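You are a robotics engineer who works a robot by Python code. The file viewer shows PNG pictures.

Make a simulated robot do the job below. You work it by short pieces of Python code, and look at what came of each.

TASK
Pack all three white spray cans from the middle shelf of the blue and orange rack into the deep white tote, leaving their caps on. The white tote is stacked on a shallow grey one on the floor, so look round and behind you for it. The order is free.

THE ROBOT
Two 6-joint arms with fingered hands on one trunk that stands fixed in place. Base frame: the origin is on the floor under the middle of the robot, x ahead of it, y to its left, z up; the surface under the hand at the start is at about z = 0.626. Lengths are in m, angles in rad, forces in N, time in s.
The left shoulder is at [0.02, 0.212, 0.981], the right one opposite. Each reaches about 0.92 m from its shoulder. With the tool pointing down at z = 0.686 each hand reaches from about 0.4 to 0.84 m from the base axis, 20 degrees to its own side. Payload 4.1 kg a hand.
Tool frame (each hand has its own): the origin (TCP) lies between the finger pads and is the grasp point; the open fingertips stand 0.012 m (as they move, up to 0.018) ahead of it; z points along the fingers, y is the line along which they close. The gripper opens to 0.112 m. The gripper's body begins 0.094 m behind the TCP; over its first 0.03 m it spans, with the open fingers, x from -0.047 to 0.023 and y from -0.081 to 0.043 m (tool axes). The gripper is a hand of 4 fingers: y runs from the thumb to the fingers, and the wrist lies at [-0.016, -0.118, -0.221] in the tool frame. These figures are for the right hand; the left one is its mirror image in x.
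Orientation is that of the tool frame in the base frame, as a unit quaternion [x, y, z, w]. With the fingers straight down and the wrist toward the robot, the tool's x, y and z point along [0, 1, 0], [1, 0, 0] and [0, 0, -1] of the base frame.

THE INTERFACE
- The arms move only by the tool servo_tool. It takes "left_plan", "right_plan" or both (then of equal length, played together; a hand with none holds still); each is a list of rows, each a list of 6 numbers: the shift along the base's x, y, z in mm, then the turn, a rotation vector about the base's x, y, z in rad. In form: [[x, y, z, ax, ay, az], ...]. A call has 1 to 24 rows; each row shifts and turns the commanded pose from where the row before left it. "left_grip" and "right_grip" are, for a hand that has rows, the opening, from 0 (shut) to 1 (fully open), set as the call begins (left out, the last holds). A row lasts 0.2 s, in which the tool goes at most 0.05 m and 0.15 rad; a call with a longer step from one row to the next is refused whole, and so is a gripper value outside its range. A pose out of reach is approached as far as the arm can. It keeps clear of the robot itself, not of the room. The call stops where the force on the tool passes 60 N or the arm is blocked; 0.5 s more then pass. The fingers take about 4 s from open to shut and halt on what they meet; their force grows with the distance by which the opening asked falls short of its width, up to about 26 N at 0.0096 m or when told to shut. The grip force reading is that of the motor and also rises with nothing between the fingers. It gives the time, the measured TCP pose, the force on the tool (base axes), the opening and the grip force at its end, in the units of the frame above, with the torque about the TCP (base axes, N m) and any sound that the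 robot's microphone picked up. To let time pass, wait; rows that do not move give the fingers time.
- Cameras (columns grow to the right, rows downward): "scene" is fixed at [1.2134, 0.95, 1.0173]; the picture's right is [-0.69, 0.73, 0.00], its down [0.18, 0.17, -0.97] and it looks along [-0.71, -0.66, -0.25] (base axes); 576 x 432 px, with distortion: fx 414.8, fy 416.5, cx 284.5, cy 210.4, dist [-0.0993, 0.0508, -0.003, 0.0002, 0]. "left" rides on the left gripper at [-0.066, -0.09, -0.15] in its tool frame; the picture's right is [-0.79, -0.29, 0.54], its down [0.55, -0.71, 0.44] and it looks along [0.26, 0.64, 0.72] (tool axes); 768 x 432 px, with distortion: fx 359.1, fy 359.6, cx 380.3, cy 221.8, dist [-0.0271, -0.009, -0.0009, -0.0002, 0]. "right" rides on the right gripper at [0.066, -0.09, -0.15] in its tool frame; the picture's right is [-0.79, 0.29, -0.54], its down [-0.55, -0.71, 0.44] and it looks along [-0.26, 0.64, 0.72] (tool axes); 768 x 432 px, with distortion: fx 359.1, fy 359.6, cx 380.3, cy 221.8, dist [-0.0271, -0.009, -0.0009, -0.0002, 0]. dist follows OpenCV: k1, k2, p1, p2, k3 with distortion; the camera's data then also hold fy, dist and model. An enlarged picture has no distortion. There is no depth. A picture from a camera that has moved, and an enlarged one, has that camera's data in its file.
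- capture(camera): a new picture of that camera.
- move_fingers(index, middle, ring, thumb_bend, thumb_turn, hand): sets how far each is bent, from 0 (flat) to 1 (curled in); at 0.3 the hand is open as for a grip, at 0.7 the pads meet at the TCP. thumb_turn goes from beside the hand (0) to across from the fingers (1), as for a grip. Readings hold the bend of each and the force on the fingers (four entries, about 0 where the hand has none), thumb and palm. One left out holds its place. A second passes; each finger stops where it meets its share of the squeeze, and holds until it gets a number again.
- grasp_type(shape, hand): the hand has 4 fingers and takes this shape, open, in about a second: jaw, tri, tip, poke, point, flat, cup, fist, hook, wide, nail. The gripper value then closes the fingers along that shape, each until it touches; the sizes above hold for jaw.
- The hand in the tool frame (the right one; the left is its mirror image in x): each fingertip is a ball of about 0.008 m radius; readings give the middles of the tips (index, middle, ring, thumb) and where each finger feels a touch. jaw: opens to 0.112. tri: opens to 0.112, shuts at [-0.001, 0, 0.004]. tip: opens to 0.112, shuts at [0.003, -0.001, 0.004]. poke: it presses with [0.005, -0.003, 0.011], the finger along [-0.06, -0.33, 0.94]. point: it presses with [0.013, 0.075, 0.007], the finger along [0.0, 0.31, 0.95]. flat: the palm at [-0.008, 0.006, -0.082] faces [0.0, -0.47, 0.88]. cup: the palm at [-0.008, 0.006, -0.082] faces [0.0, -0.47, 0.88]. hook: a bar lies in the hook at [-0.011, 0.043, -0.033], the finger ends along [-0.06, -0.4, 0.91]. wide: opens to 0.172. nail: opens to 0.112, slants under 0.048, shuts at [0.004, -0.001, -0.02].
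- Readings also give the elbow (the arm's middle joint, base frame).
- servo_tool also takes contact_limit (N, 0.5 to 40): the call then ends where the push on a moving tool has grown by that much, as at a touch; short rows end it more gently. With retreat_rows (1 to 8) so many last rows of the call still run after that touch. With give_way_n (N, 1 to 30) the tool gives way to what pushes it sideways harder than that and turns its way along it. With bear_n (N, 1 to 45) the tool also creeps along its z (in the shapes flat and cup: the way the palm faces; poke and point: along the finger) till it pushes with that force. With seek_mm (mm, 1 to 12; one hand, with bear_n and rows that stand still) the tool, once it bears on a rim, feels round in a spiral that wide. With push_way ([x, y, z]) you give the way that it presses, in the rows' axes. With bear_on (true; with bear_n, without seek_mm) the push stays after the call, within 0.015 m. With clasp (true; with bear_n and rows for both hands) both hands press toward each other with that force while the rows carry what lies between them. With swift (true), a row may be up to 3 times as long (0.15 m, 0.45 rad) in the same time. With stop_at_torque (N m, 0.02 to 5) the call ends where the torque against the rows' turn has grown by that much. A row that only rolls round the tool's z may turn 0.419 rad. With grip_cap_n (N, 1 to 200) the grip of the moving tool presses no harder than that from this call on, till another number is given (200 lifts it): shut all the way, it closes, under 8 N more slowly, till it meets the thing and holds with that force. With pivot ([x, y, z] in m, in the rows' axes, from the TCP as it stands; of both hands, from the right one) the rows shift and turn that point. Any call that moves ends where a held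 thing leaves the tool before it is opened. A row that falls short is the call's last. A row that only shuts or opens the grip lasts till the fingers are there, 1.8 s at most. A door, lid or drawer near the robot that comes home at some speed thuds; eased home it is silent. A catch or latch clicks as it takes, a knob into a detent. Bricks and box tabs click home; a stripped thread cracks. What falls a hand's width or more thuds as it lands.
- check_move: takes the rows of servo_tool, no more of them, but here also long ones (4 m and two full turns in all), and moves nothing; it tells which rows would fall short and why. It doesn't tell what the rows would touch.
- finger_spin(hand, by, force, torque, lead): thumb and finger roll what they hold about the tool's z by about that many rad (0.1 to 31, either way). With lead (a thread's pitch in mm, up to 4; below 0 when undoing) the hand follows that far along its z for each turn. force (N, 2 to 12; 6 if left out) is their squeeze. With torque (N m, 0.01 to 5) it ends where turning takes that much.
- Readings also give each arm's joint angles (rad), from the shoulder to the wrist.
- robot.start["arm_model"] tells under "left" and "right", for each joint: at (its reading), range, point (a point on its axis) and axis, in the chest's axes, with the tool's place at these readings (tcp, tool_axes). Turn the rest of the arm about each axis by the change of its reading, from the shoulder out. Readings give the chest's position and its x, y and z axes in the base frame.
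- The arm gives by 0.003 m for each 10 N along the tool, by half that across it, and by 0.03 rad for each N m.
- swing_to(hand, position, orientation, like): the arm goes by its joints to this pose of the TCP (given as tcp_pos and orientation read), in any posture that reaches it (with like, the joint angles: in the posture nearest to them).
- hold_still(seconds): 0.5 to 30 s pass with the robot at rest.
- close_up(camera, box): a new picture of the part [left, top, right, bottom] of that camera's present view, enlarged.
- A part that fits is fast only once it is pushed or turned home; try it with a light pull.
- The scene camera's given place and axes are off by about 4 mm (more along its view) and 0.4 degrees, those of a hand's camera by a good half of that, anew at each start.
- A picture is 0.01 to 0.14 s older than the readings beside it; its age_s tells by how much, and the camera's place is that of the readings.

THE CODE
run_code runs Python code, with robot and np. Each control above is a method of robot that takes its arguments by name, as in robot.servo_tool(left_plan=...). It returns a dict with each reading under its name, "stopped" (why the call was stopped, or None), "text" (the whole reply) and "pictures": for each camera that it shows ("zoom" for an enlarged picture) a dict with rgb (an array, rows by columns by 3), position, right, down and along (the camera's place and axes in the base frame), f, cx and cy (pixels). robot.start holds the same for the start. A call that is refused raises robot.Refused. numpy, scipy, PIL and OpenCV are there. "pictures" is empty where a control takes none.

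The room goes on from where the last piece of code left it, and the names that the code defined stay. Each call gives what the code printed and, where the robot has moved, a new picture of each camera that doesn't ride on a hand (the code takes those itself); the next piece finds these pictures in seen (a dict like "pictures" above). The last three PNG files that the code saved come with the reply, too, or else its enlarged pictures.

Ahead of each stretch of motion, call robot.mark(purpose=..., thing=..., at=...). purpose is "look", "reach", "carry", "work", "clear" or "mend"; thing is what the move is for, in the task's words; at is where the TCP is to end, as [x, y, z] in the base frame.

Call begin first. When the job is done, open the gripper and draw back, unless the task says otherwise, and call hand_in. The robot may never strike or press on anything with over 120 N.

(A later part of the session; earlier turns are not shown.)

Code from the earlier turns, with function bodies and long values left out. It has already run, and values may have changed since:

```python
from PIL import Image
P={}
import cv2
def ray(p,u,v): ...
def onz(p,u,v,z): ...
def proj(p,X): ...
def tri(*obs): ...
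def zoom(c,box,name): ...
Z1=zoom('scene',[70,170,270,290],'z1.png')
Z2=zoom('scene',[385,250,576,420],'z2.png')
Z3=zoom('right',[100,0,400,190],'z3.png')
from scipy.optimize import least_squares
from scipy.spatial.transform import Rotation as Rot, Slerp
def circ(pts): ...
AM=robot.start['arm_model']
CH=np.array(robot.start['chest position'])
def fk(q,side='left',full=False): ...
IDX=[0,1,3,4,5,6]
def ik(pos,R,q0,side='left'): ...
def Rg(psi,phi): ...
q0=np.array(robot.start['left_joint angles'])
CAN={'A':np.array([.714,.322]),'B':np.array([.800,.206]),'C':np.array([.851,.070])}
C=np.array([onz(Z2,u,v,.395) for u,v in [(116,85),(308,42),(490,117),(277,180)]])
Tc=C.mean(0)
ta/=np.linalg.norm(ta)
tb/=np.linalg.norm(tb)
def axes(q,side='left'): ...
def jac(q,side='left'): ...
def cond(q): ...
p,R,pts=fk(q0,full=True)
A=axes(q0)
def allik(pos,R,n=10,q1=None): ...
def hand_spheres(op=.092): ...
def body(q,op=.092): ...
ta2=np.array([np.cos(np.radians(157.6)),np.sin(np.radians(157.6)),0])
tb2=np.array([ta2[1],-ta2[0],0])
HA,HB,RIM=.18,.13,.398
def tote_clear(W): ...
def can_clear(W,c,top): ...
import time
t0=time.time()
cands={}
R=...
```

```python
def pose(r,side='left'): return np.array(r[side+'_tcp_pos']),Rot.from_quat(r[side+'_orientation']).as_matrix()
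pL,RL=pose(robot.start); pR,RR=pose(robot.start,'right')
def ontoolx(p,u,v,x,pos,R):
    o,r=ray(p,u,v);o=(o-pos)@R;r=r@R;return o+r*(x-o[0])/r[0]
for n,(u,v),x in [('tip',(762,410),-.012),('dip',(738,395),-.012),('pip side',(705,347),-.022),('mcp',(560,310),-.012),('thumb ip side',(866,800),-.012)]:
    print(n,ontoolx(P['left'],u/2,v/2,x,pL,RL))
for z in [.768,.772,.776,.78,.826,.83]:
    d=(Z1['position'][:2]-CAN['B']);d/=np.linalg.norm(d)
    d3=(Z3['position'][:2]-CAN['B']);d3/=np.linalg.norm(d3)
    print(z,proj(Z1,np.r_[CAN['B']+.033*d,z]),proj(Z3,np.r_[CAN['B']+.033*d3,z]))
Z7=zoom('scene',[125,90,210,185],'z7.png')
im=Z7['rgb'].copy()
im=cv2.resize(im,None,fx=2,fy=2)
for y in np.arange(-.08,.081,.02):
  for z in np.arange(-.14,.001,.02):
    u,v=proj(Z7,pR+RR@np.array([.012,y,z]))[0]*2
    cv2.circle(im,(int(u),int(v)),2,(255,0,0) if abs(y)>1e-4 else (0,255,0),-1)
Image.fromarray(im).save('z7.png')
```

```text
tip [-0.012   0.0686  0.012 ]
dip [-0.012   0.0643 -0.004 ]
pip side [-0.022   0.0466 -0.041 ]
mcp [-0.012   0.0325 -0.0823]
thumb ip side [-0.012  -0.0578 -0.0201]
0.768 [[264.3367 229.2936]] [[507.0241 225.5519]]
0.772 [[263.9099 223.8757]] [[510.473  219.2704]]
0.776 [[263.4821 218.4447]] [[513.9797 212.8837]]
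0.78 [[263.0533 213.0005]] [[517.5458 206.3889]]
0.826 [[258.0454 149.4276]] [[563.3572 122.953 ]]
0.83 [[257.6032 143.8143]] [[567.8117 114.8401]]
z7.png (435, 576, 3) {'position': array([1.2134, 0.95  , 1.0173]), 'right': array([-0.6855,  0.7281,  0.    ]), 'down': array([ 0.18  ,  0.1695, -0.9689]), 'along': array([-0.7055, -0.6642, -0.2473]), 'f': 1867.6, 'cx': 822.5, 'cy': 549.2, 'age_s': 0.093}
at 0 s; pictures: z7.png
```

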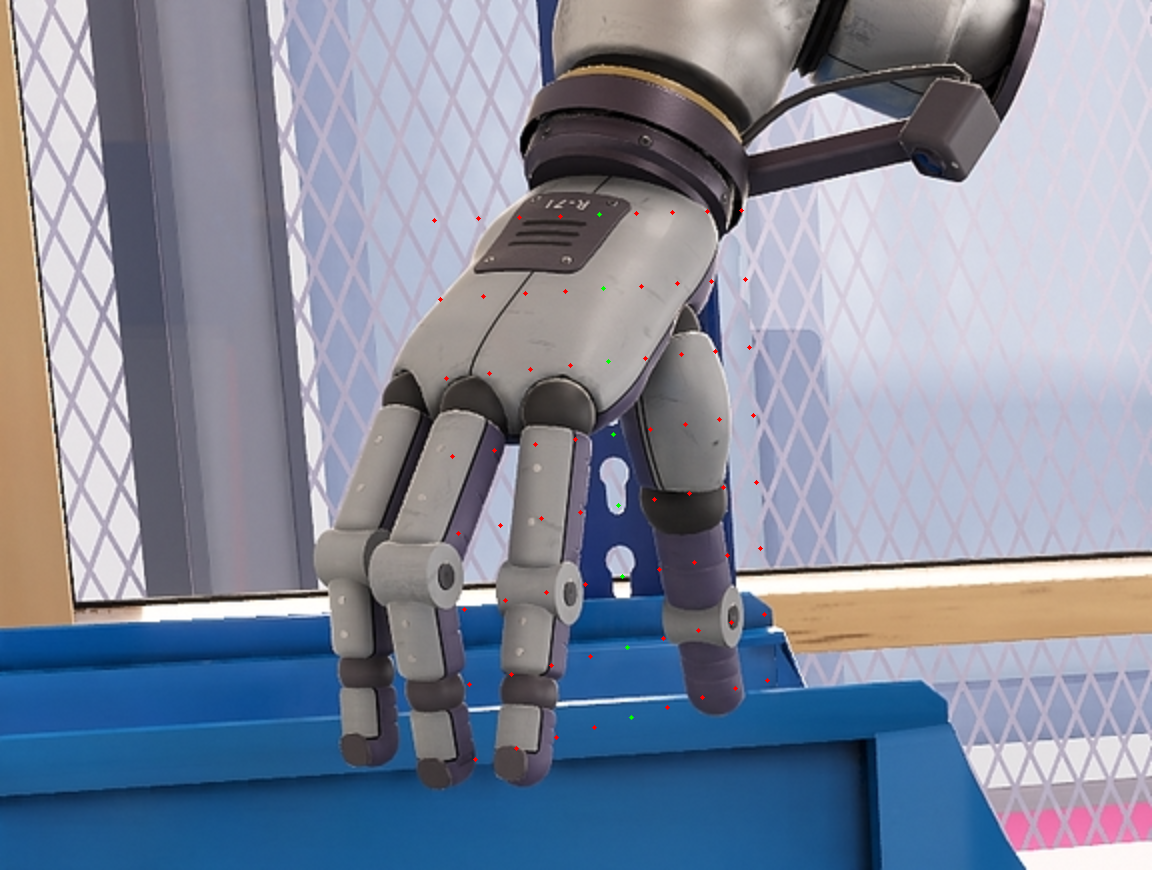

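```python
def hand_spheres(op=.084):
    d=(.112-op)/2; S=[]
    for x,ys in ((-.012,(.063,.056,.048,.038)),(.011,(.064,.067,.068,.05)),(.034,(.064,.066,.065,.048))):
        for y,(z,k,r) in zip(ys,[(.004,1,.009),(-.02,.7,.010),(-.045,.4,.012),(-.07,.15,.012)]): S.append([x-z*.06,y-d*k,z,r])
    S+=[[0,-.064+d,.002,.009],[0,-.06+.7*d,-.023,.012],[0,-.052+.4*d,-.055,.014],[0,-.04,-.085,.02]]
    for x in (-.001,.032):
        for t in np.linspace(0,1,4): S.append([x,.025-.075*t,-.093-.045*t,.02])
    S+=[[.0165,-.068,-.155,.04],[.0165,-.097,-.193,.042],[.0166,-.118,-.221,.05],[-.066,-.09,-.15,.027]]
    return np.array(S)
def mk(phi,g,floor=.165):
  L=[];H=hand_spheres()
  for a in np.arange(-.13,.141,.015):
    for b in np.arange(-.08,.086,.015):
      for psi in range(-20,181,10):
        pos=Tc+a*ta2+b*tb2; pos[2]=floor+g; R=Rg(psi,phi); W=np.c_[H[:,:3]@R.T+pos,H[:,3]]
        if tote_clear(W)<.008: continue
        q,e=ik(pos,R,[1.7,1.95,0,.9,np.radians(psi-65)*1.3,-1.,1.1])
        if e>5e-4 or q[1]>2.02 or q[0]>2.2 or cond(q)<.03: continue
        W=body(q,.084); L.append(dict(a=a,b=b,psi=psi,q=q,pos=pos,W=W,cl=min(tote_clear(W),HA-abs(a)-.03,HB-abs(b)-.03),cond=cond(q)))
  return [c for c in L if c['cl']>.008]
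def pair(L1,L2):
    P1=np.array([c['pos'][:2] for c in L1]);M=np.zeros((len(L1),len(L2)))
    for j,c in enumerate(L2):
        W=c['W'];dh=np.maximum(np.linalg.norm(W[None,:,:2]-P1[:,None],axis=2)-.033,0);dz=np.maximum(W[:,2]-.367,0)
        M[:,j]=np.minimum((np.hypot(dh,dz)-W[:,3]).min(1),np.linalg.norm(P1-c['pos'][:2],axis=1)-.066)
    return np.minimum(np.minimum(M,np.array([c['cl'] for c in L1])[:,None]),np.array([c['cl'] for c in L2])[None])
def triple(L1,L2,L3):
    M12,M13,M23=pair(L1,L2),pair(L1,L3),pair(L2,L3);best=(-1,)
    for i in range(len(L1)):
        T=np.minimum(np.minimum(M12[i][:,None],M13[i][None]),M23);j,k=np.unravel_index(T.argmax(),T.shape)
        if T[j,k]>best[0]: best=(T[j,k],L1[i],L2[j],L3[k])
    print(round(best[0],4))
    for c in best[1:]: print('   %.3f %.3f'%(c['a'],c['b']),c['psi'],round(c['cl'],3),c['q'].round(2),round(c['cond'],3))
LL={k:mk(*k) for k in [(45,.125),(50,.125),(55,.125),(60,.13)]}
print({k:len(v) for k,v in LL.items()})
K=list(LL)
for t in [(0,0,0),(1,1,0),(1,0,1),(2,2,0),(1,0,2),(3,3,0),(1,0,3)]:
    print([K[i] for i in t]); triple(*[LL[K[i]] for i in t])
```

```text
{(45, 0.125): 118, (50, 0.125): 281, (55, 0.125): 646, (60, 0.13): 997}
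[(45, 0.125), (45, 0.125), (45, 0.125)]
0.0102
   0.050 0.085 70 0.014 [ 1.85  1.95  0.    0.92  0.14 -1.02  1.15] 0.088
   0.125 -0.020 130 0.013 [ 1.86  1.98  0.    0.44  1.57 -0.81  0.55] 0.041
   0.050 -0.035 150 0.01 [ 1.76  1.97  0.    0.42  1.97 -1.01  0.53] 0.04
[(50, 0.125), (50, 0.125), (45, 0.125)]
0.0141
   0.005 0.085 60 0.014 [ 1.83  1.89  0.    1.12  0.03 -1.11  1.07] 0.111
   0.110 0.040 110 0.017 [ 1.82  1.9   0.    0.62  1.2  -0.71  0.65] 0.05
   0.065 -0.035 150 0.016 [ 1.79  2.    0.    0.34  1.99 -1.02  0.46] 0.032
[(50, 0.125), (45, 0.125), (50, 0.125)]
0.015
   0.020 0.085 60 0.015 [ 1.86  1.89  0.    1.08 -0.   -1.07  1.07] 0.106
   0.110 0.010 110 0.017 [ 1.83  1.94  0.    0.69  1.01 -0.8   0.91] 0.058
   0.035 -0.035 150 0.016 [ 1.76  1.89  0.    0.57  2.   -0.95  0.53] 0.053
[(55, 0.125), (55, 0.125), (45, 0.125)]
0.0208
   -0.115 0.025 -20 0.021 [ 2.15  1.87  0.    1.1  -1.49 -1.05  0.73] 0.058
   0.005 0.070 60 0.024 [ 1.83  1.85  0.    1.19  0.07 -1.08  1.  ] 0.12
   0.095 -0.005 110 0.023 [ 1.81  1.93  0.    0.78  0.96 -0.86  1.  ] 0.067
[(50, 0.125), (45, 0.125), (55, 0.125)]
0.0186
   0.035 0.070 70 0.019 [ 1.83  1.89  0.    1.06  0.19 -1.04  1.09] 0.104
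   0.110 -0.020 130 0.019 [ 1.83  1.95  0.    0.51  1.54 -0.82  0.63] 0.047
   -0.130 0.025 -20 0.02 [ 2.13  1.85  0.    1.17 -1.43 -1.06  0.67] 0.063
[(60, 0.13), (60, 0.13), (45, 0.125)]
0.0229
   -0.115 0.040 -10 0.024 [ 2.07  1.78  0.    1.34 -1.1  -1.07  0.51] 0.082
   -0.010 0.055 30 0.026 [ 2.02  1.81  0.    1.28 -0.51 -1.1   0.77] 0.104
   0.095 -0.005 110 0.023 [ 1.81  1.93  0.    0.78  0.96 -0.86  1.  ] 0.067
[(50, 0.125), (45, 0.125), (60, 0.13)]
0.0186
   0.035 0.070 70 0.019 [ 1.83  1.89  0.    1.06  0.19 -1.04  1.09] 0.104
   0.110 -0.020 130 0.019 [ 1.83  1.95  0.    0.51  1.54 -0.82  0.63] 0.047
   -0.130 0.010 -20 0.02 [ 2.12  1.79  0.    1.34 -1.29 -1.04  0.45] 0.076
at 0 s; pictures: none, as the robot has not moved
```

```python
L55=mk(55,.13);L46=mk(46,.13)
triple(L55,L55,L46)
f=lambda L:[c for c in L if c['psi']>=20]
triple(f(L55),f(L55),L46)
def grasp(c,psi,phi,g=.13,h0=-.0035):
    h=np.array([np.cos(np.radians(psi)),np.sin(np.radians(psi)),0])
    return np.r_[c,.626+g]-h0*h,Rg(psi,phi)
for n,phi,psis in [('A',55,[-25,-15,-5,5]),('B',55,[-35,-25,-15,-5]),('C',46,[-45,-40,-35,-30]),('C',43,[-45,-40,-35,-30])]:
    for psi in psis:
        p,R=grasp(CAN[n],psi,phi); q,e=ik(p,R,[0,1.2,0,.8,1.5,-.7,-.5]); q2,e2=ik(p-.1*R[:,2],R,q)
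        print(n,phi,psi,q.round(2),round(e,4),round(cond(q),3),'pre',q2.round(2),round(cond(q2),3))
p,R=grasp(CAN['A'],-10,55); pre=p-.1*R[:,2]; qpre,e=ik(pre,R,[0,1.,0,1.4,1.5,-.7,-.5])
for t in np.linspace(0,1,9):
    q=q0+(qpre-q0)*t;W=body(q,.112);print(fk(q)[0],round(can_clear(W,CAN['A'],.828),3),W[:,1].min().round(3))
print('right bin',onz(P['scene'],207,222,.626),onz(P['scene'],72,237,.626))
```

```text
0.0227
   -0.115 0.025 -20 0.025 [ 2.15  1.85  0.    1.13 -1.48 -1.05  0.71] 0.06
   0.005 0.070 50 0.024 [ 1.91  1.84  0.    1.22 -0.16 -1.12  0.96] 0.118
   0.095 -0.005 110 0.023 [ 1.81  1.9   0.    0.83  0.95 -0.85  1.01] 0.07
0.0186
   -0.085 0.070 50 0.019 [ 1.71  1.85  0.    1.38  0.04 -1.29  0.95] 0.136
   0.035 0.070 50 0.024 [ 1.96  1.84  0.    1.14 -0.22 -1.05  0.98] 0.106
   0.110 -0.020 130 0.019 [ 1.84  1.92  0.    0.58  1.52 -0.82  0.64] 0.052
A 55 -25 [ 0.12  0.98  0.    1.31  1.34 -0.51 -0.49] 0.0 0.047 pre [ 0.12  0.72  0.    1.55  1.38 -0.5  -0.55] 0.047
A 55 -15 [ 0.07  1.02  0.    1.26  1.45 -0.67 -0.46] 0.0 0.062 pre [ 0.05  0.75  0.    1.53  1.46 -0.68 -0.46] 0.065
A 55 -5 [ 0.04  1.07  0.    1.18  1.57 -0.82 -0.44] 0.0 0.075 pre [-0.    0.8   0.    1.47  1.56 -0.85 -0.4 ] 0.081
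A 55 5 [ 0.01  1.13  0.    1.05  1.68 -0.97 -0.43] 0.0 0.082 pre [-0.05  0.86  0.    1.37  1.67 -1.02 -0.36] 0.094
B 55 -35 [ 0.02  1.22  0.    0.84  1.87 -0.46 -1.14] 0.0 0.044 pre [ 0.02  0.93  0.    1.16  1.81 -0.45 -1.06] 0.047
B 55 -25 [-0.03  1.26  0.    0.77  1.83 -0.64 -0.97] 0.0 0.054 pre [-0.05  0.96  0.    1.14  1.74 -0.64 -0.84] 0.062
B 55 -15 [-0.07  1.33  0.    0.64  1.86 -0.82 -0.9 ] 0.0 0.055 pre [-0.11  1.01  0.    1.08  1.76 -0.83 -0.73] 0.075
B 55 -5 [-0.1   1.45  0.    0.4   1.92 -1.02 -0.91] 0.0 0.038 pre [-0.16  1.09  0.    0.95  1.82 -1.01 -0.66] 0.079
C 46 -45 [-0.06  1.49  0.    0.41  2.28 -0.37 -1.54] 0.0 0.028 pre [-0.07  1.12  0.    0.95  1.85 -0.3  -1.08] 0.032
C 46 -40 [-0.1   1.51  0.    0.37  2.15 -0.46 -1.36] 0.0 0.028 pre [-0.12  1.12  0.    0.97  1.71 -0.4  -0.87] 0.039
C 46 -35 [-0.13  1.55  0.    0.29  2.09 -0.56 -1.26] 0.0 0.024 pre [-0.16  1.13  0.    0.97  1.66 -0.51 -0.74] 0.048
C 46 -30 [-0.15  1.66  0.    0.05  2.15 -0.69 -1.31] 0.0 0.002 pre [-0.2   1.15  0.    0.95  1.65 -0.61 -0.66] 0.056
C 43 -45 [-0.06  1.47  0.    0.47  2.18 -0.3  -1.4 ] 0.0 0.027 pre [-0.07  1.11  0.    1.    1.62 -0.26 -0.81] 0.026
C 43 -40 [-0.1   1.49  0.    0.44  2.03 -0.39 -1.19] 0.0 0.029 pre [-0.12  1.11  0.    1.03  1.51 -0.38 -0.62] 0.035
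C 43 -35 [-0.13  1.52  0.    0.39  1.96 -0.49 -1.08] 0.0 0.029 pre [-0.16  1.12  0.    1.03  1.48 -0.49 -0.53] 0.045
C 43 -30 [-0.16  1.56  0.    0.29  1.95 -0.6  -1.04] 0.0 0.025 pre [-0.2   1.14  0.    1.02  1.5  -0.59 -0.47] 0.054
[0.3963 0.5061 0.9265] 0.299 0.406
[0.4497 0.4883 0.9282] 0.252 0.415
[0.508  0.4703 0.9365] 0.211 0.419
[0.5652 0.4566 0.9469] 0.19 0.414
[0.6148 0.4479 0.9526] 0.163 0.395
[0.6519 0.4401 0.9464] 0.124 0.368
[0.6727 0.425  0.9237] 0.085 0.335
[0.6756 0.3919 0.8851] 0.044 0.298
[0.661  0.3314 0.8379] 0.036 0.24
right bin [ 0.3982 -0.1847  0.626 ] [ 0.7945 -0.3503  0.626 ]
at 0 s; pictures: none, as the robot has not moved
```

```python
def show(r,side='left'):
    print('stopped',r['stopped'],'t',r['time'])
    for k in ['tcp_pos','orientation','wrist_force','wrist_torque','opening','grip_force','finger forces','fingertips','joint angles']: print(' ',k,r.get(side+'_'+k))
def snap(c,name,s=2):
    p=robot.capture(camera=c)['pictures'][c]; im=Image.fromarray(p['rgb']); im.resize((int(im.width*s),int(im.height*s)),Image.LANCZOS).save(name); return p
def draw(p,curves,name,s=2):
    im=cv2.resize(p['rgb'],None,fx=s,fy=s,interpolation=cv2.INTER_CUBIC)
    for X in curves:
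        for u,v in proj(p,X):
            if abs(u)<3000 and abs(v)<3000: cv2.circle(im,(int(round((u+.5)*s-.5)),int(round((v+.5)*s-.5))),1,(255,0,0),-1)
    Image.fromarray(im).save(name)
def ring(c,z,r=.033): t=np.linspace(0,2*np.pi,48); return np.c_[c[0]+r*np.cos(t),c[1]+r*np.sin(t),np.full(48,z)]
gA,RA=grasp(CAN['A'],-10,55); pre=gA-.11*RA[:,2]
robot.mark(purpose='reach',thing='first white spray can',at=gA.tolist())
r=robot.swing_to(hand='left',position=pre.tolist(),orientation=Rot.from_matrix(RA).as_quat().tolist(),like=qpre.tolist()); show(r)
p1=snap('left','l.png'); draw(p1,[ring(c,z) for c in CAN.values() for z in (.627,.776,.827)],'l.png')
```

```text
stopped None t 4.9
  tcp_pos [0.6558, 0.3322, 0.8453]
  orientation [0.08, 0.95, -0.025, 0.3]
  wrist_force [0.7, 0.0, -0.7]
  wrist_torque [-0.02, 0.01, 0.01]
  opening 0.1116
  grip_force 0.1
  finger forces [0.0, 0.1, 0.1, 0.1, 0.0, 0.0]
  fingertips [[-0.0119, 0.0626, 0.0036], [0.0111, 0.0641, 0.0042], [0.034, 0.064, 0.0001], [-0.0003, -0.0641, 0.0019]]
  joint angles [0.021, 0.752, 0.0, 1.529, 1.517, -0.773, -0.422]
at 5 s; pictures: scene, l.png
```

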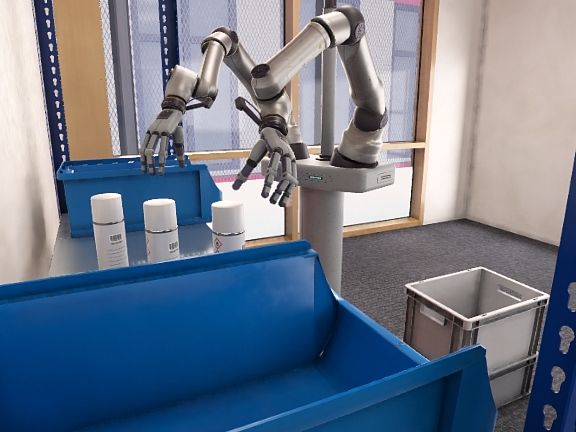

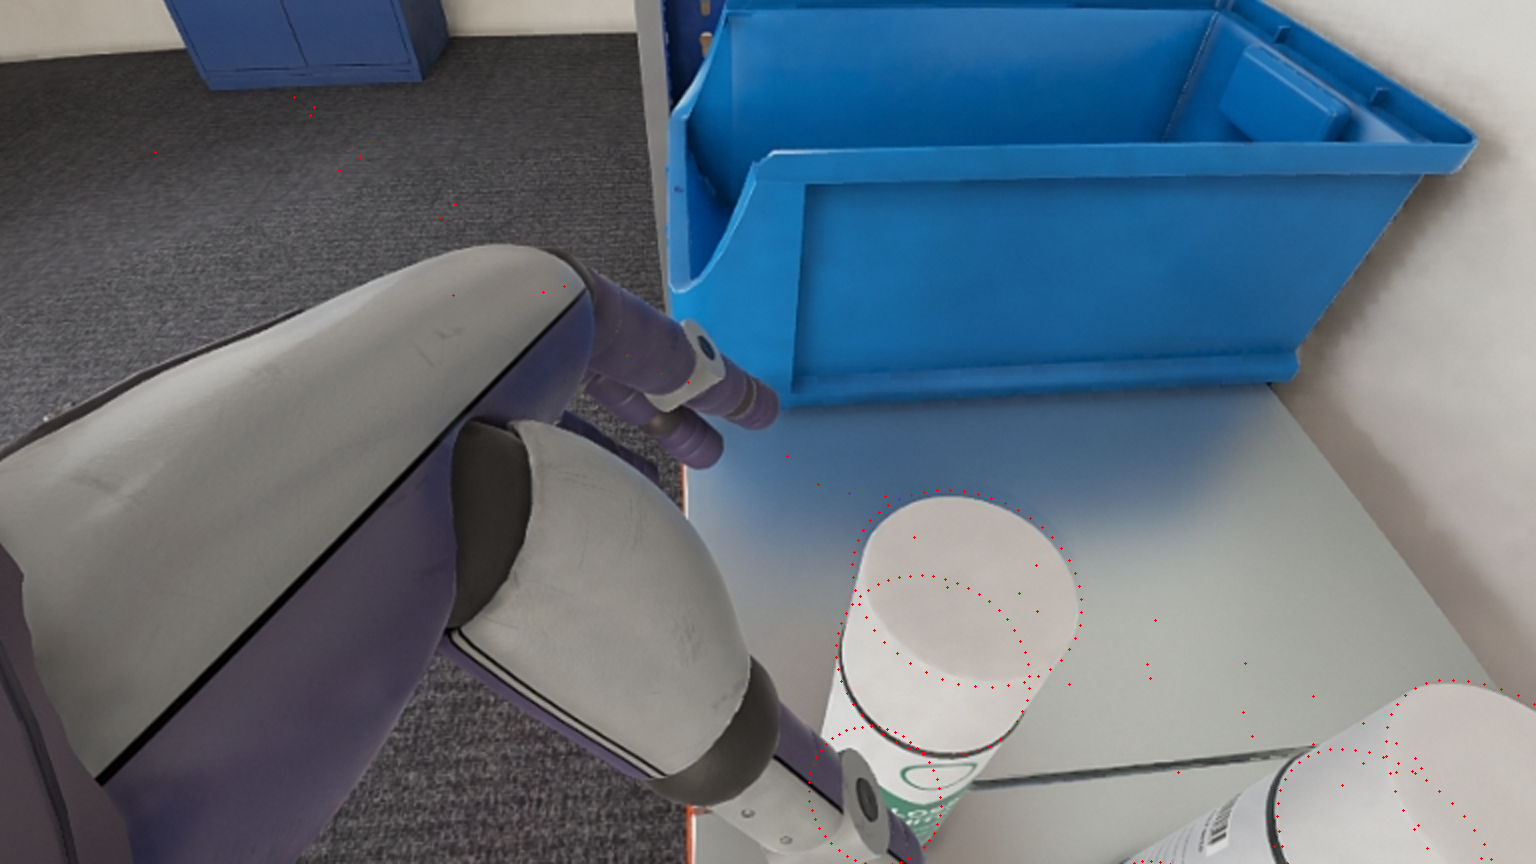

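```python
def rows_from(poses,p0,R0):
    rows=[]
    for p,R in poses:
        rows.append(np.r_[(p-p0)*1000,Rot.from_matrix(R@R0.T).as_rotvec()].tolist()); p0,R0=p,R
    return rows
def line(p0,R0,p1,R1,n):
    t=np.linspace(0,1,n+1)[1:]; s=.35*t+.65*(3*t**2-2*t**3); w=Rot.from_matrix(R1@R0.T).as_rotvec()
    return [(p0+(p1-p0)*k,Rot.from_rotvec(w*k).as_matrix()@R0) for k in s]
r=robot.servo_tool(left_plan=rows_from(line(pre,RA,gA,RA,7),pre,RA)); show(r)
p2=snap('left','l.png'); Z=zoom('scene',[190,140,310,250],'z.png')
```

```text
stopped None t 6.6
  tcp_pos [0.718, 0.3212, 0.7554]
  orientation [0.081, 0.95, -0.026, 0.3]
  wrist_force [0.2, 0.0, 0.4]
  wrist_torque [-0.01, -0.03, 0.01]
  opening 0.1116
  grip_force 0.2
  finger forces [0.1, 0.0, 0.0, 0.1, 0.1, 0.0]
  fingertips [[-0.0119, 0.0626, 0.0036], [0.0111, 0.0641, 0.0042], [0.034, 0.064, 0.0001], [-0.0003, -0.0641, 0.0019]]
  joint angles [0.056, 1.045, 0.0, 1.216, 1.511, -0.744, -0.449]
z.png (435, 576, 3) {'position': array([1.2134, 0.95  , 1.0173]), 'right': array([-0.6855,  0.7281,  0.    ]), 'down': array([ 0.18  ,  0.1695, -0.9689]), 'along': array([-0.7055, -0.6642, -0.2473]), 'f': 1638.2, 'cx': 425.3, 'cy': 278.1, 'age_s': 0.087}
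at 7 s; pictures: scene, l.png, z.png
```

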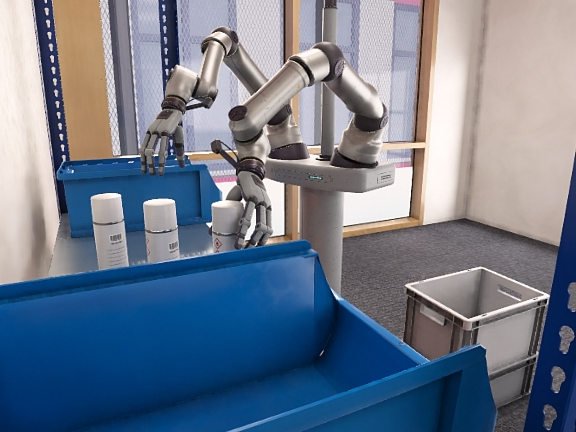

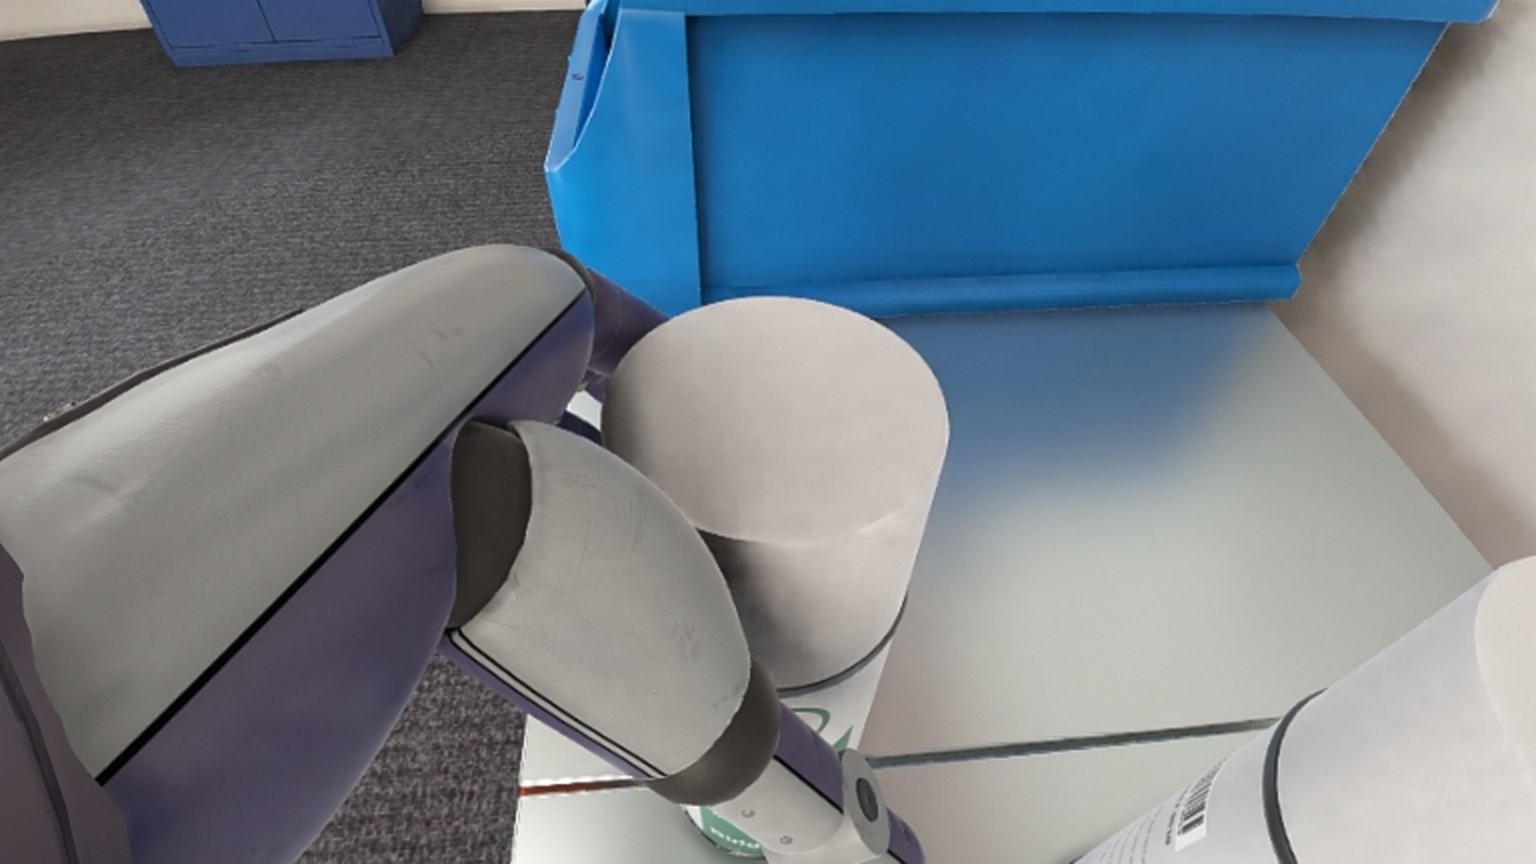

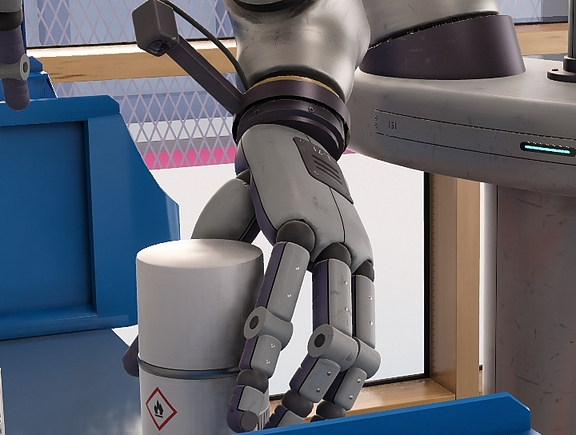

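```python
r=robot.servo_tool(left_plan=[[0]*6],left_grip=0,grip_cap_n=20); print(r['text'])
p3=snap('left','l.png'); Z=zoom('scene',[190,140,310,250],'z.png')
```

```text
time: 9.9
left_tcp_pos: [0.7181, 0.3215, 0.7555]
left_orientation: [0.081, 0.95, -0.026, 0.3]
left_wrist_force: [1.0, -0.5, -0.5]
left_mean force: [0.11, 0.16, -0.05]
left_wrist_torque: [0.02, 0.01, -0.02]
left_opening: 0.057
left_grip_force: 20.0
left_shape: jaw
left_bend: [0.51, 0.49, 0.54, 0.5, 1.0]
left_finger forces: [11.2, 6.1, 2.3, 0.1, 19.3, 0.0]
left_fingertips: [[-0.0083, 0.0335, 0.0039], [0.0108, 0.0383, 0.0049], [0.0317, 0.031, -0.0006], [0.0, -0.0375, 0.0036]]
left_touch: [[-0.0076, 0.0296, 0.0013], [0.0092, 0.0315, 0.0054], [0.028, 0.0276, 0.0021], [-0.0011, -0.0334, 0.0033]]
left_joint angles: [0.056, 1.045, 0.0, 1.218, 1.51, -0.744, -0.447]
left_elbow: [0.359, 0.2841, 1.1187]
right_tcp_pos: [0.6434, -0.0012, 0.8586]
right_orientation: [0.517, 0.856, 0.0, 0.001]
right_wrist_force: [0.1, 0.4, -0.3]
right_mean force: [0.01, 0.15, -0.06]
right_wrist_torque: [0.0, -0.02, -0.02]
right_opening: 0.1118
right_grip_force: 0.0
right_shape: jaw
right_bend: [0.3, 0.3, 0.3, 0.3, 0.97]
right_finger forces: [0.1, 0.0, 0.1, 0.1, 0.0, 0.1]
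right_fingertips: [[0.0117, 0.0631, 0.0045], [-0.0111, 0.0636, 0.0036], [-0.0337, 0.0643, 0.0001], [0.0002, -0.0641, 0.002]]
right_joint angles: [-0.372, 0.874, 0.0, 1.6, -0.981, 0.248, 0.696]
right_elbow: [0.3087, -0.1795, 1.215]
left joints allow a turn about the tool's z of: [3.142, -1.222]
chest position: [0.0007, 0.0004, 0.9795]
chest axes: [[1.0, 0.0, 0.0], [0.0, 1.0, 0.0], [0.0, 0.0, 1.0]]
z.png (435, 576, 3) {'position': array([1.2134, 0.95  , 1.0173]), 'right': array([-0.6855,  0.7281,  0.    ]), 'down': array([ 0.18  ,  0.1695, -0.9689]), 'along': array([-0.7055, -0.6642, -0.2473]), 'f': 1638.2, 'cx': 425.3, 'cy': 278.1, 'age_s': 0.095}
at 10 s; pictures: scene, l.png, z.png
```

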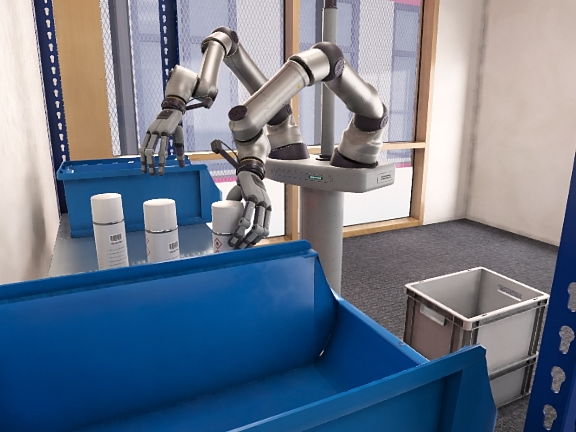

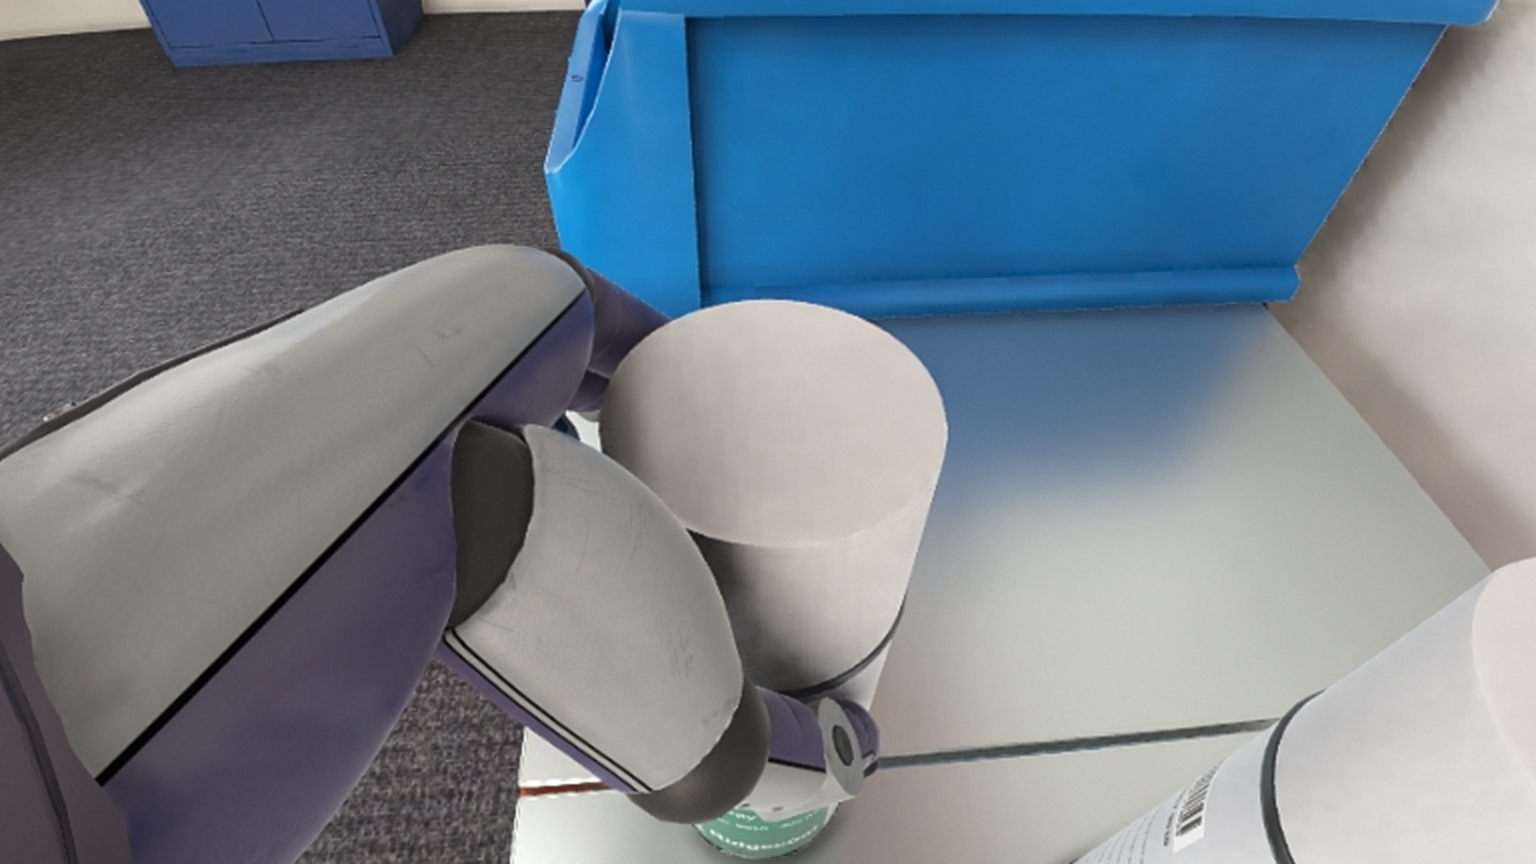

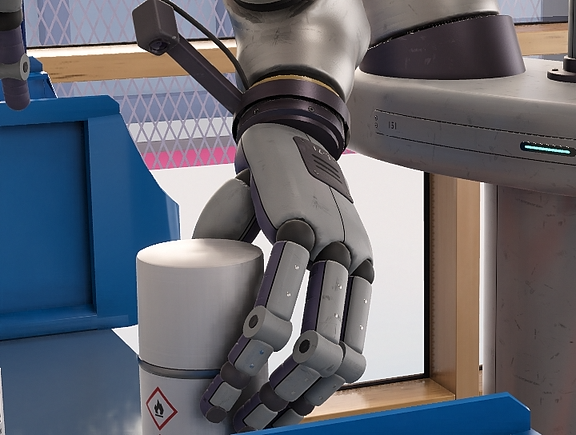

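```python
from scipy.interpolate import CubicSpline, PchipInterpolator
def spline(way,n,ramp=.18):
    # way: rows of x,y,z,psi,phi
    way=np.array(way,float); d=np.r_[0,np.cumsum(np.linalg.norm(np.diff(way[:,:3],axis=0),axis=1))]
    cs=CubicSpline(d,way[:,:3],bc_type='natural'); pa=PchipInterpolator(d,way[:,3:])
    u=np.linspace(0,d[-1],600); arc=np.r_[0,np.cumsum(np.linalg.norm(np.diff(cs(u),axis=0),axis=1))]
    t=(np.arange(n)+.5)/n; v=np.minimum(1,.2+.8*np.minimum(t,1-t)/ramp); s=np.cumsum(v)/v.sum()*arc[-1]
    uu=np.interp(s,arc,u)
    return [(cs(k),Rg(*pa(k))) for k in uu]
def tpos(a,b,z): p=Tc+a*ta2+b*tb2; p[2]=z; return p
def sim(poses,q,op=.084,cans=()):
    for p,R in poses:
        q,e=ik(p,R,q); W=body(q,op); print(p.round(3),q.round(2)[IDX],round(e,4),round(cond(q),3),'tote',round(tote_clear(W),3),[round(can_clear(W,c,t),3) for c,t in cans])
    return q
for psi in range(-20,61,10):
    c=max([c for c in L55 if c['psi']==psi and c['a']<-.09],key=lambda c:c['cl'],default=None)
    if c: print(psi,round(c['a'],3),round(c['b'],3),round(c['cl'],3))
hov=tpos(-.095,.062,.575)
path=spline([[*gA,-10,55],[.705,.327,.795,-10,55],[.56,.41,.81,0,55],[.25,.54,.72,22,55],[*hov,35,55]],24,.15)
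sim(path,np.array(r['left_joint angles']))
rows=rows_from(path,gA,RA); print(np.linalg.norm(np.array(rows)[:,:3],axis=1).round(0))
print(robot.check_move(left_plan=rows)['text'])
```

```text
-20 -0.115 0.025 0.025
-10 -0.1 0.04 0.023
0 -0.1 0.055 0.016
10 -0.1 0.055 0.016
20 -0.115 0.055 0.012
30 -0.1 0.07 0.011
40 -0.1 0.07 0.017
50 -0.1 0.085 0.008
[0.714 0.323 0.769] [ 0.05  1.01  1.25  1.52 -0.74 -0.46] 0.0 0.07 tote 0.753 []
[0.707 0.326 0.791] [ 0.05  0.95  1.29  1.54 -0.75 -0.48] 0.0 0.071 tote 0.758 []
[0.686 0.337 0.815] [ 0.05  0.86  1.39  1.53 -0.76 -0.46] 0.0 0.072 tote 0.751 []
[0.65  0.358 0.824] [ 0.06  0.78  1.53  1.47 -0.78 -0.35] 0.0 0.075 tote 0.721 []
[0.612 0.38  0.821] [ 0.09  0.72  1.67  1.4  -0.81 -0.22] 0.0 0.076 tote 0.684 []
[0.574 0.402 0.813] [ 0.12  0.68  1.8   1.31 -0.84 -0.09] 0.0 0.078 tote 0.645 []
[0.536 0.423 0.804] [ 0.17  0.65  1.92  1.23 -0.87  0.05] 0.0 0.079 tote 0.606 []
[0.498 0.444 0.795] [ 0.21  0.62  2.03  1.14 -0.9   0.17] 0.0 0.08 tote 0.568 []
[0.46  0.464 0.785] [ 0.27  0.61  2.14  1.06 -0.94  0.3 ] 0.0 0.081 tote 0.529 []
[0.421 0.482 0.775] [ 0.33  0.6   2.24  0.98 -0.99  0.42] 0.0 0.082 tote 0.49 []
[0.382 0.499 0.764] [ 0.4   0.61  2.33  0.91 -1.05  0.53] 0.0 0.083 tote 0.452 []
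[0.342 0.514 0.751] [ 0.47  0.63  2.41  0.83 -1.12  0.65] 0.0 0.084 tote 0.414 []
[0.302 0.527 0.738] [ 0.56  0.67  2.49  0.75 -1.2   0.75] 0.0 0.085 tote 0.378 []
[0.261 0.538 0.724] [ 0.66  0.72  2.56  0.65 -1.3   0.85] 0.0 0.085 tote 0.342 []
[0.22  0.546 0.709] [ 0.77  0.77  2.57  0.59 -1.35  0.88] 0.0123 0.087 tote 0.309 []
[0.18  0.552 0.693] [ 0.89  0.84  2.57  0.51 -1.42  0.91] 0.0236 0.091 tote 0.274 []
[0.139 0.556 0.676] [ 1.03  0.91  2.57  0.41 -1.5   0.92] 0.0308 0.096 tote 0.239 []
[0.098 0.559 0.658] [ 1.19  0.99  2.57  0.27 -1.6   0.91] 0.0329 0.102 tote 0.21 []
[0.058 0.561 0.64 ] [ 1.37  1.05  2.57  0.12 -1.68  0.87] 0.0289 0.104 tote 0.192 []
[0.018 0.562 0.622] [ 1.55  1.09  2.57 -0.05 -1.72  0.8 ] 0.0189 0.1 tote 0.179 []
[-0.022  0.563  0.604] [ 1.71  1.11  2.57 -0.19 -1.73  0.74] 0.0037 0.099 tote 0.175 []
[-0.052  0.563  0.591] [ 1.82  1.13  2.53 -0.28 -1.7   0.7 ] 0.0 0.103 tote 0.168 []
[-0.074  0.563  0.581] [ 1.89  1.14  2.48 -0.33 -1.66  0.68] 0.0 0.108 tote 0.161 []
[-0.086  0.563  0.575] [ 1.93  1.15  2.45 -0.37 -1.64  0.67] 0.0 0.11 tote 0.158 []
[14. 24. 33. 43. 44. 44. 44. 44. 44. 44. 44. 44. 44. 44. 44. 44. 44. 44. 44. 44. 43. 33. 24. 14.]
left hand would fall short: row 15, 16, 17, 18, 19, 20, 21, 22, 23, 24 (row 15: joint 3 at its end (1 is at the shoulder); short by 0.038 m and 0.035 rad; another posture of the arm reaches the last pose)
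left fingertips at the last pose, as now bent (base frame): [[-0.098, 0.597, 0.577], [-0.113, 0.591, 0.566], [-0.125, 0.574, 0.557], [-0.062, 0.532, 0.573]]
at 10 s; pictures: scene
```

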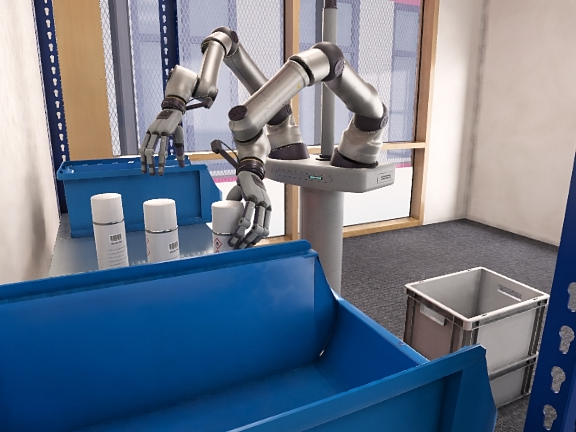

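```python
hov=tpos(-.095,.07,.558)
path=spline([[*gA,-10,55],[.705,.33,.795,-10,55],[.56,.47,.80,0,55],[.25,.645,.66,15,55],[.03,.635,.59,22,55],[*hov,25,55]],24,.15)
sim(path,np.array(r['left_joint angles']))
rows=rows_from(path,gA,RA); print(np.linalg.norm(np.array(rows)[:,:3],axis=1).round(0))
print(robot.check_move(left_plan=rows)['text'])
```

```text
[0.714 0.324 0.77 ] [ 0.05  1.    1.25  1.52 -0.74 -0.46] 0.0 0.07 tote 0.752 []
[0.706 0.33  0.794] [ 0.05  0.94  1.3   1.54 -0.74 -0.49] 0.0 0.07 tote 0.757 []
[0.686 0.347 0.818] [ 0.06  0.85  1.38  1.54 -0.74 -0.48] 0.0 0.071 tote 0.75 []
[0.653 0.379 0.827] [ 0.1   0.77  1.51  1.48 -0.75 -0.4 ] 0.0 0.071 tote 0.721 []
[0.62  0.412 0.822] [ 0.16  0.72  1.62  1.4  -0.75 -0.29] 0.0 0.071 tote 0.684 []
[0.586 0.445 0.811] [ 0.22  0.68  1.71  1.3  -0.75 -0.18] 0.0 0.07 tote 0.645 []
[0.553 0.476 0.797] [ 0.29  0.66  1.8   1.18 -0.75 -0.06] 0.0 0.069 tote 0.606 []
[0.519 0.507 0.782] [ 0.36  0.65  1.89  1.06 -0.76  0.07] 0.0 0.069 tote 0.567 []
[0.484 0.535 0.766] [ 0.44  0.64  1.96  0.93 -0.78  0.19] 0.0 0.071 tote 0.528 []
[0.448 0.562 0.749] [ 0.53  0.65  2.03  0.8  -0.81  0.31] 0.0 0.075 tote 0.488 []
[0.411 0.585 0.73 ] [ 0.62  0.67  2.09  0.68 -0.85  0.42] 0.0 0.08 tote 0.448 []
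[0.372 0.606 0.712] [ 0.71  0.69  2.14  0.56 -0.91  0.51] 0.0 0.086 tote 0.407 []
[0.331 0.623 0.693] [ 0.81  0.72  2.19  0.45 -0.97  0.59] 0.0 0.094 tote 0.367 []
[0.289 0.636 0.675] [ 0.92  0.76  2.24  0.34 -1.04  0.66] 0.0 0.101 tote 0.328 []
[0.245 0.646 0.658] [ 1.03  0.79  2.27  0.24 -1.12  0.7 ] 0.0 0.108 tote 0.291 []
[0.2   0.652 0.642] [ 1.15  0.83  2.3   0.14 -1.18  0.73] 0.0 0.114 tote 0.257 []
[0.155 0.655 0.627] [ 1.27  0.87  2.32  0.03 -1.25  0.74] 0.0 0.119 tote 0.227 []
[0.109 0.653 0.613] [ 1.39  0.92  2.34 -0.07 -1.31  0.74] 0.0 0.123 tote 0.203 []
[0.064 0.645 0.6  ] [ 1.52  0.96  2.35 -0.17 -1.37  0.73] 0.0 0.124 tote 0.181 []
[0.02  0.631 0.587] [ 1.65  1.01  2.36 -0.27 -1.42  0.7 ] 0.0 0.123 tote 0.161 []
[-0.02   0.611  0.576] [ 1.78  1.07  2.37 -0.38 -1.47  0.66] 0.0 0.121 tote 0.146 []
[-0.05   0.592  0.567] [ 1.88  1.11  2.37 -0.46 -1.5   0.62] 0.0 0.12 tote 0.138 []
[-0.071  0.579  0.561] [ 1.96  1.14  2.37 -0.52 -1.51  0.59] 0.0 0.119 tote 0.135 []
[-0.083  0.571  0.558] [ 2.    1.15  2.36 -0.56 -1.51  0.57] 0.0 0.119 tote 0.135 []
[15. 25. 36. 46. 48. 48. 48. 48. 48. 48. 48. 48. 48. 48. 48. 48. 48. 48. 48. 48. 47. 36. 26. 15.]
every row is in reach
left fingertips at the last pose, as now bent (base frame): [[-0.089, 0.605, 0.56], [-0.105, 0.602, 0.549], [-0.119, 0.588, 0.54], [-0.065, 0.536, 0.556]]
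at 10 s; pictures: scene
```

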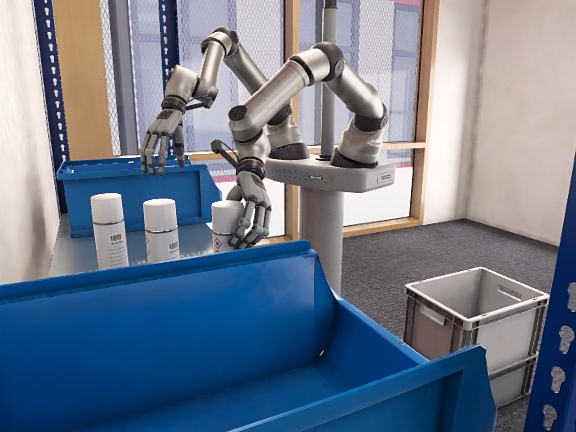

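```python
robot.mark(purpose='carry',thing='first white spray can',at=tpos(-.1,.07,.295).tolist())
r=robot.servo_tool(left_plan=rows); show(r)
cur=path[-1]
def rect(ha,hb,z):
    c=[tpos(-ha,-hb,z),tpos(ha,-hb,z),tpos(ha,hb,z),tpos(-ha,hb,z)]
    return np.concatenate([np.linspace(c[i],c[(i+1)%4],30) for i in range(4)])
p4=snap('left','l.png'); draw(p4,[rect(.2,.15,.395),rect(.18,.13,.395),rect(.18,.13,.165)],'l.png'); Z=zoom('scene',[370,140,576,350],'z.png')
```

```text
stopped None t 15.2
  tcp_pos [-0.0831, 0.5691, 0.5574]
  orientation [-0.208, 0.931, 0.065, 0.294]
  wrist_force [-0.3, -0.7, -3.8]
  wrist_torque [0.04, 0.01, 0.01]
  opening 0.056
  grip_force 19.8
  finger forces [11.4, 5.9, 2.1, 0.1, 19.2, 0.0]
  fingertips [[-0.0083, 0.0335, 0.0039], [0.0105, 0.0373, 0.004], [0.0317, 0.031, -0.0006], [-0.0002, -0.0396, 0.0036]]
  joint angles [2.002, 1.157, 0.0, 2.361, -0.559, -1.518, 0.574]
z.png (435, 576, 3) {'position': array([1.2134, 0.95  , 1.0173]), 'right': array([-0.6855,  0.7281,  0.    ]), 'down': array([ 0.18  ,  0.1695, -0.9689]), 'along': array([-0.7055, -0.6642, -0.2473]), 'f': 825.3, 'cx': -45.5, 'cy': 143.5, 'age_s': 0.075}
at 15 s; pictures: scene, l.png, z.png
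```

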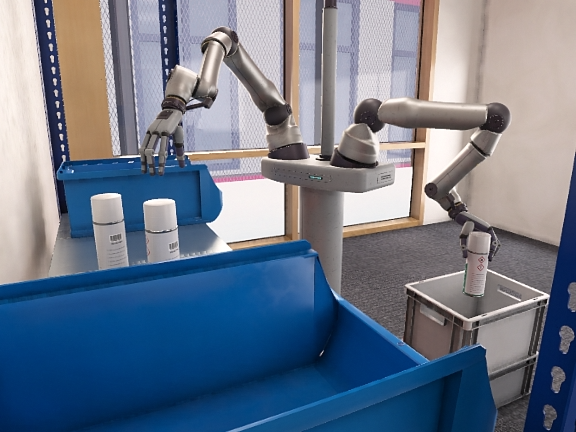

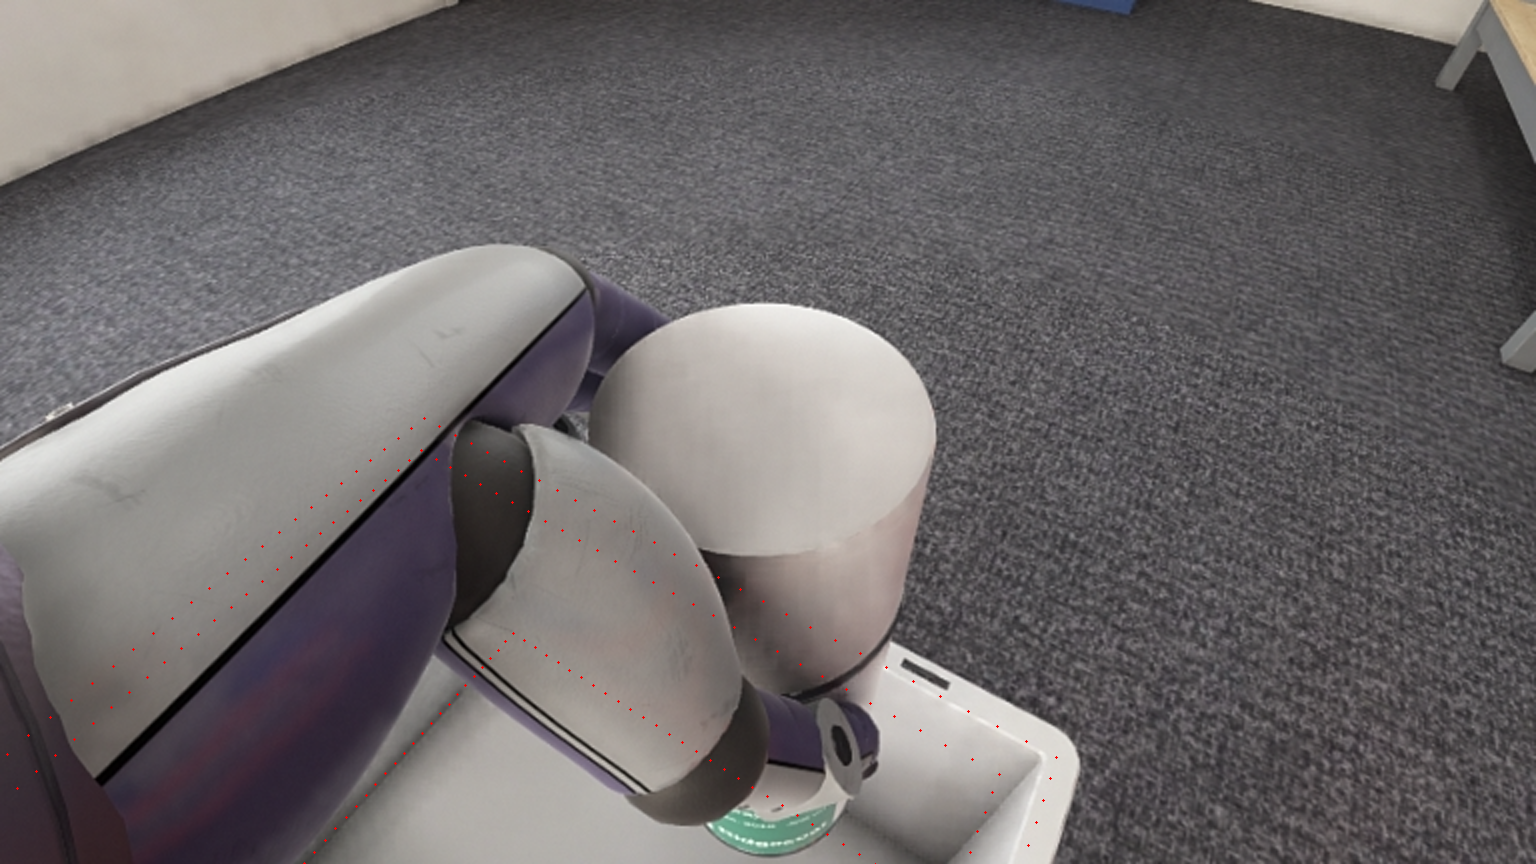

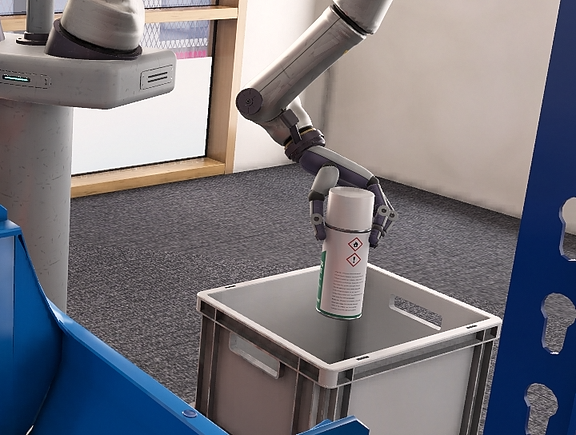

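```python
Za=zoom('left',[400,300,560,432],'za.png'); Zb=zoom('scene',[400,215,555,335],'zb.png'); Zc=zoom('left',[130,310,330,432],'zc.png')
pc,Rc=pose(r); hh=np.array([np.cos(np.radians(25)),np.sin(np.radians(25)),0]); cc=pc-.0035*hh
draw(Zb,[ring(cc,pc[2]+dz) for dz in (-.13,.02,.071)],'zb.png')
draw(Za,[ring(cc,pc[2]+dz) for dz in (-.13,.02)],'za.png')
```

```text
za.png (435, 768, 3) {'position': array([-0.0743,  0.476 ,  0.7194]), 'right': array([0.989 , 0.1474, 0.016 ]), 'down': array([ 0.1197, -0.7293, -0.6736]), 'along': array([-0.0876,  0.6681, -0.7389]), 'f': 1145.0, 'cx': 59.6, 'cy': -249.6, 'age_s': 0.107}
zb.png (435, 576, 3) {'position': array([1.2134, 0.95  , 1.0173]), 'right': array([-0.6855,  0.7281,  0.    ]), 'down': array([ 0.18  ,  0.1695, -0.9689]), 'along': array([-0.7055, -0.6642, -0.2473]), 'f': 1438.8, 'cx': -403.3, 'cy': -16.3, 'age_s': 0.075}
zc.png (435, 768, 3) {'position': array([-0.0743,  0.476 ,  0.7194]), 'right': array([0.989 , 0.1474, 0.016 ]), 'down': array([ 0.1197, -0.7293, -0.6736]), 'along': array([-0.0876,  0.6681, -0.7389]), 'f': 1213.4, 'cx': 905.8, 'cy': -298.6, 'age_s': 0.107}
at 15 s; pictures: zc.png, zb.png, za.png
```

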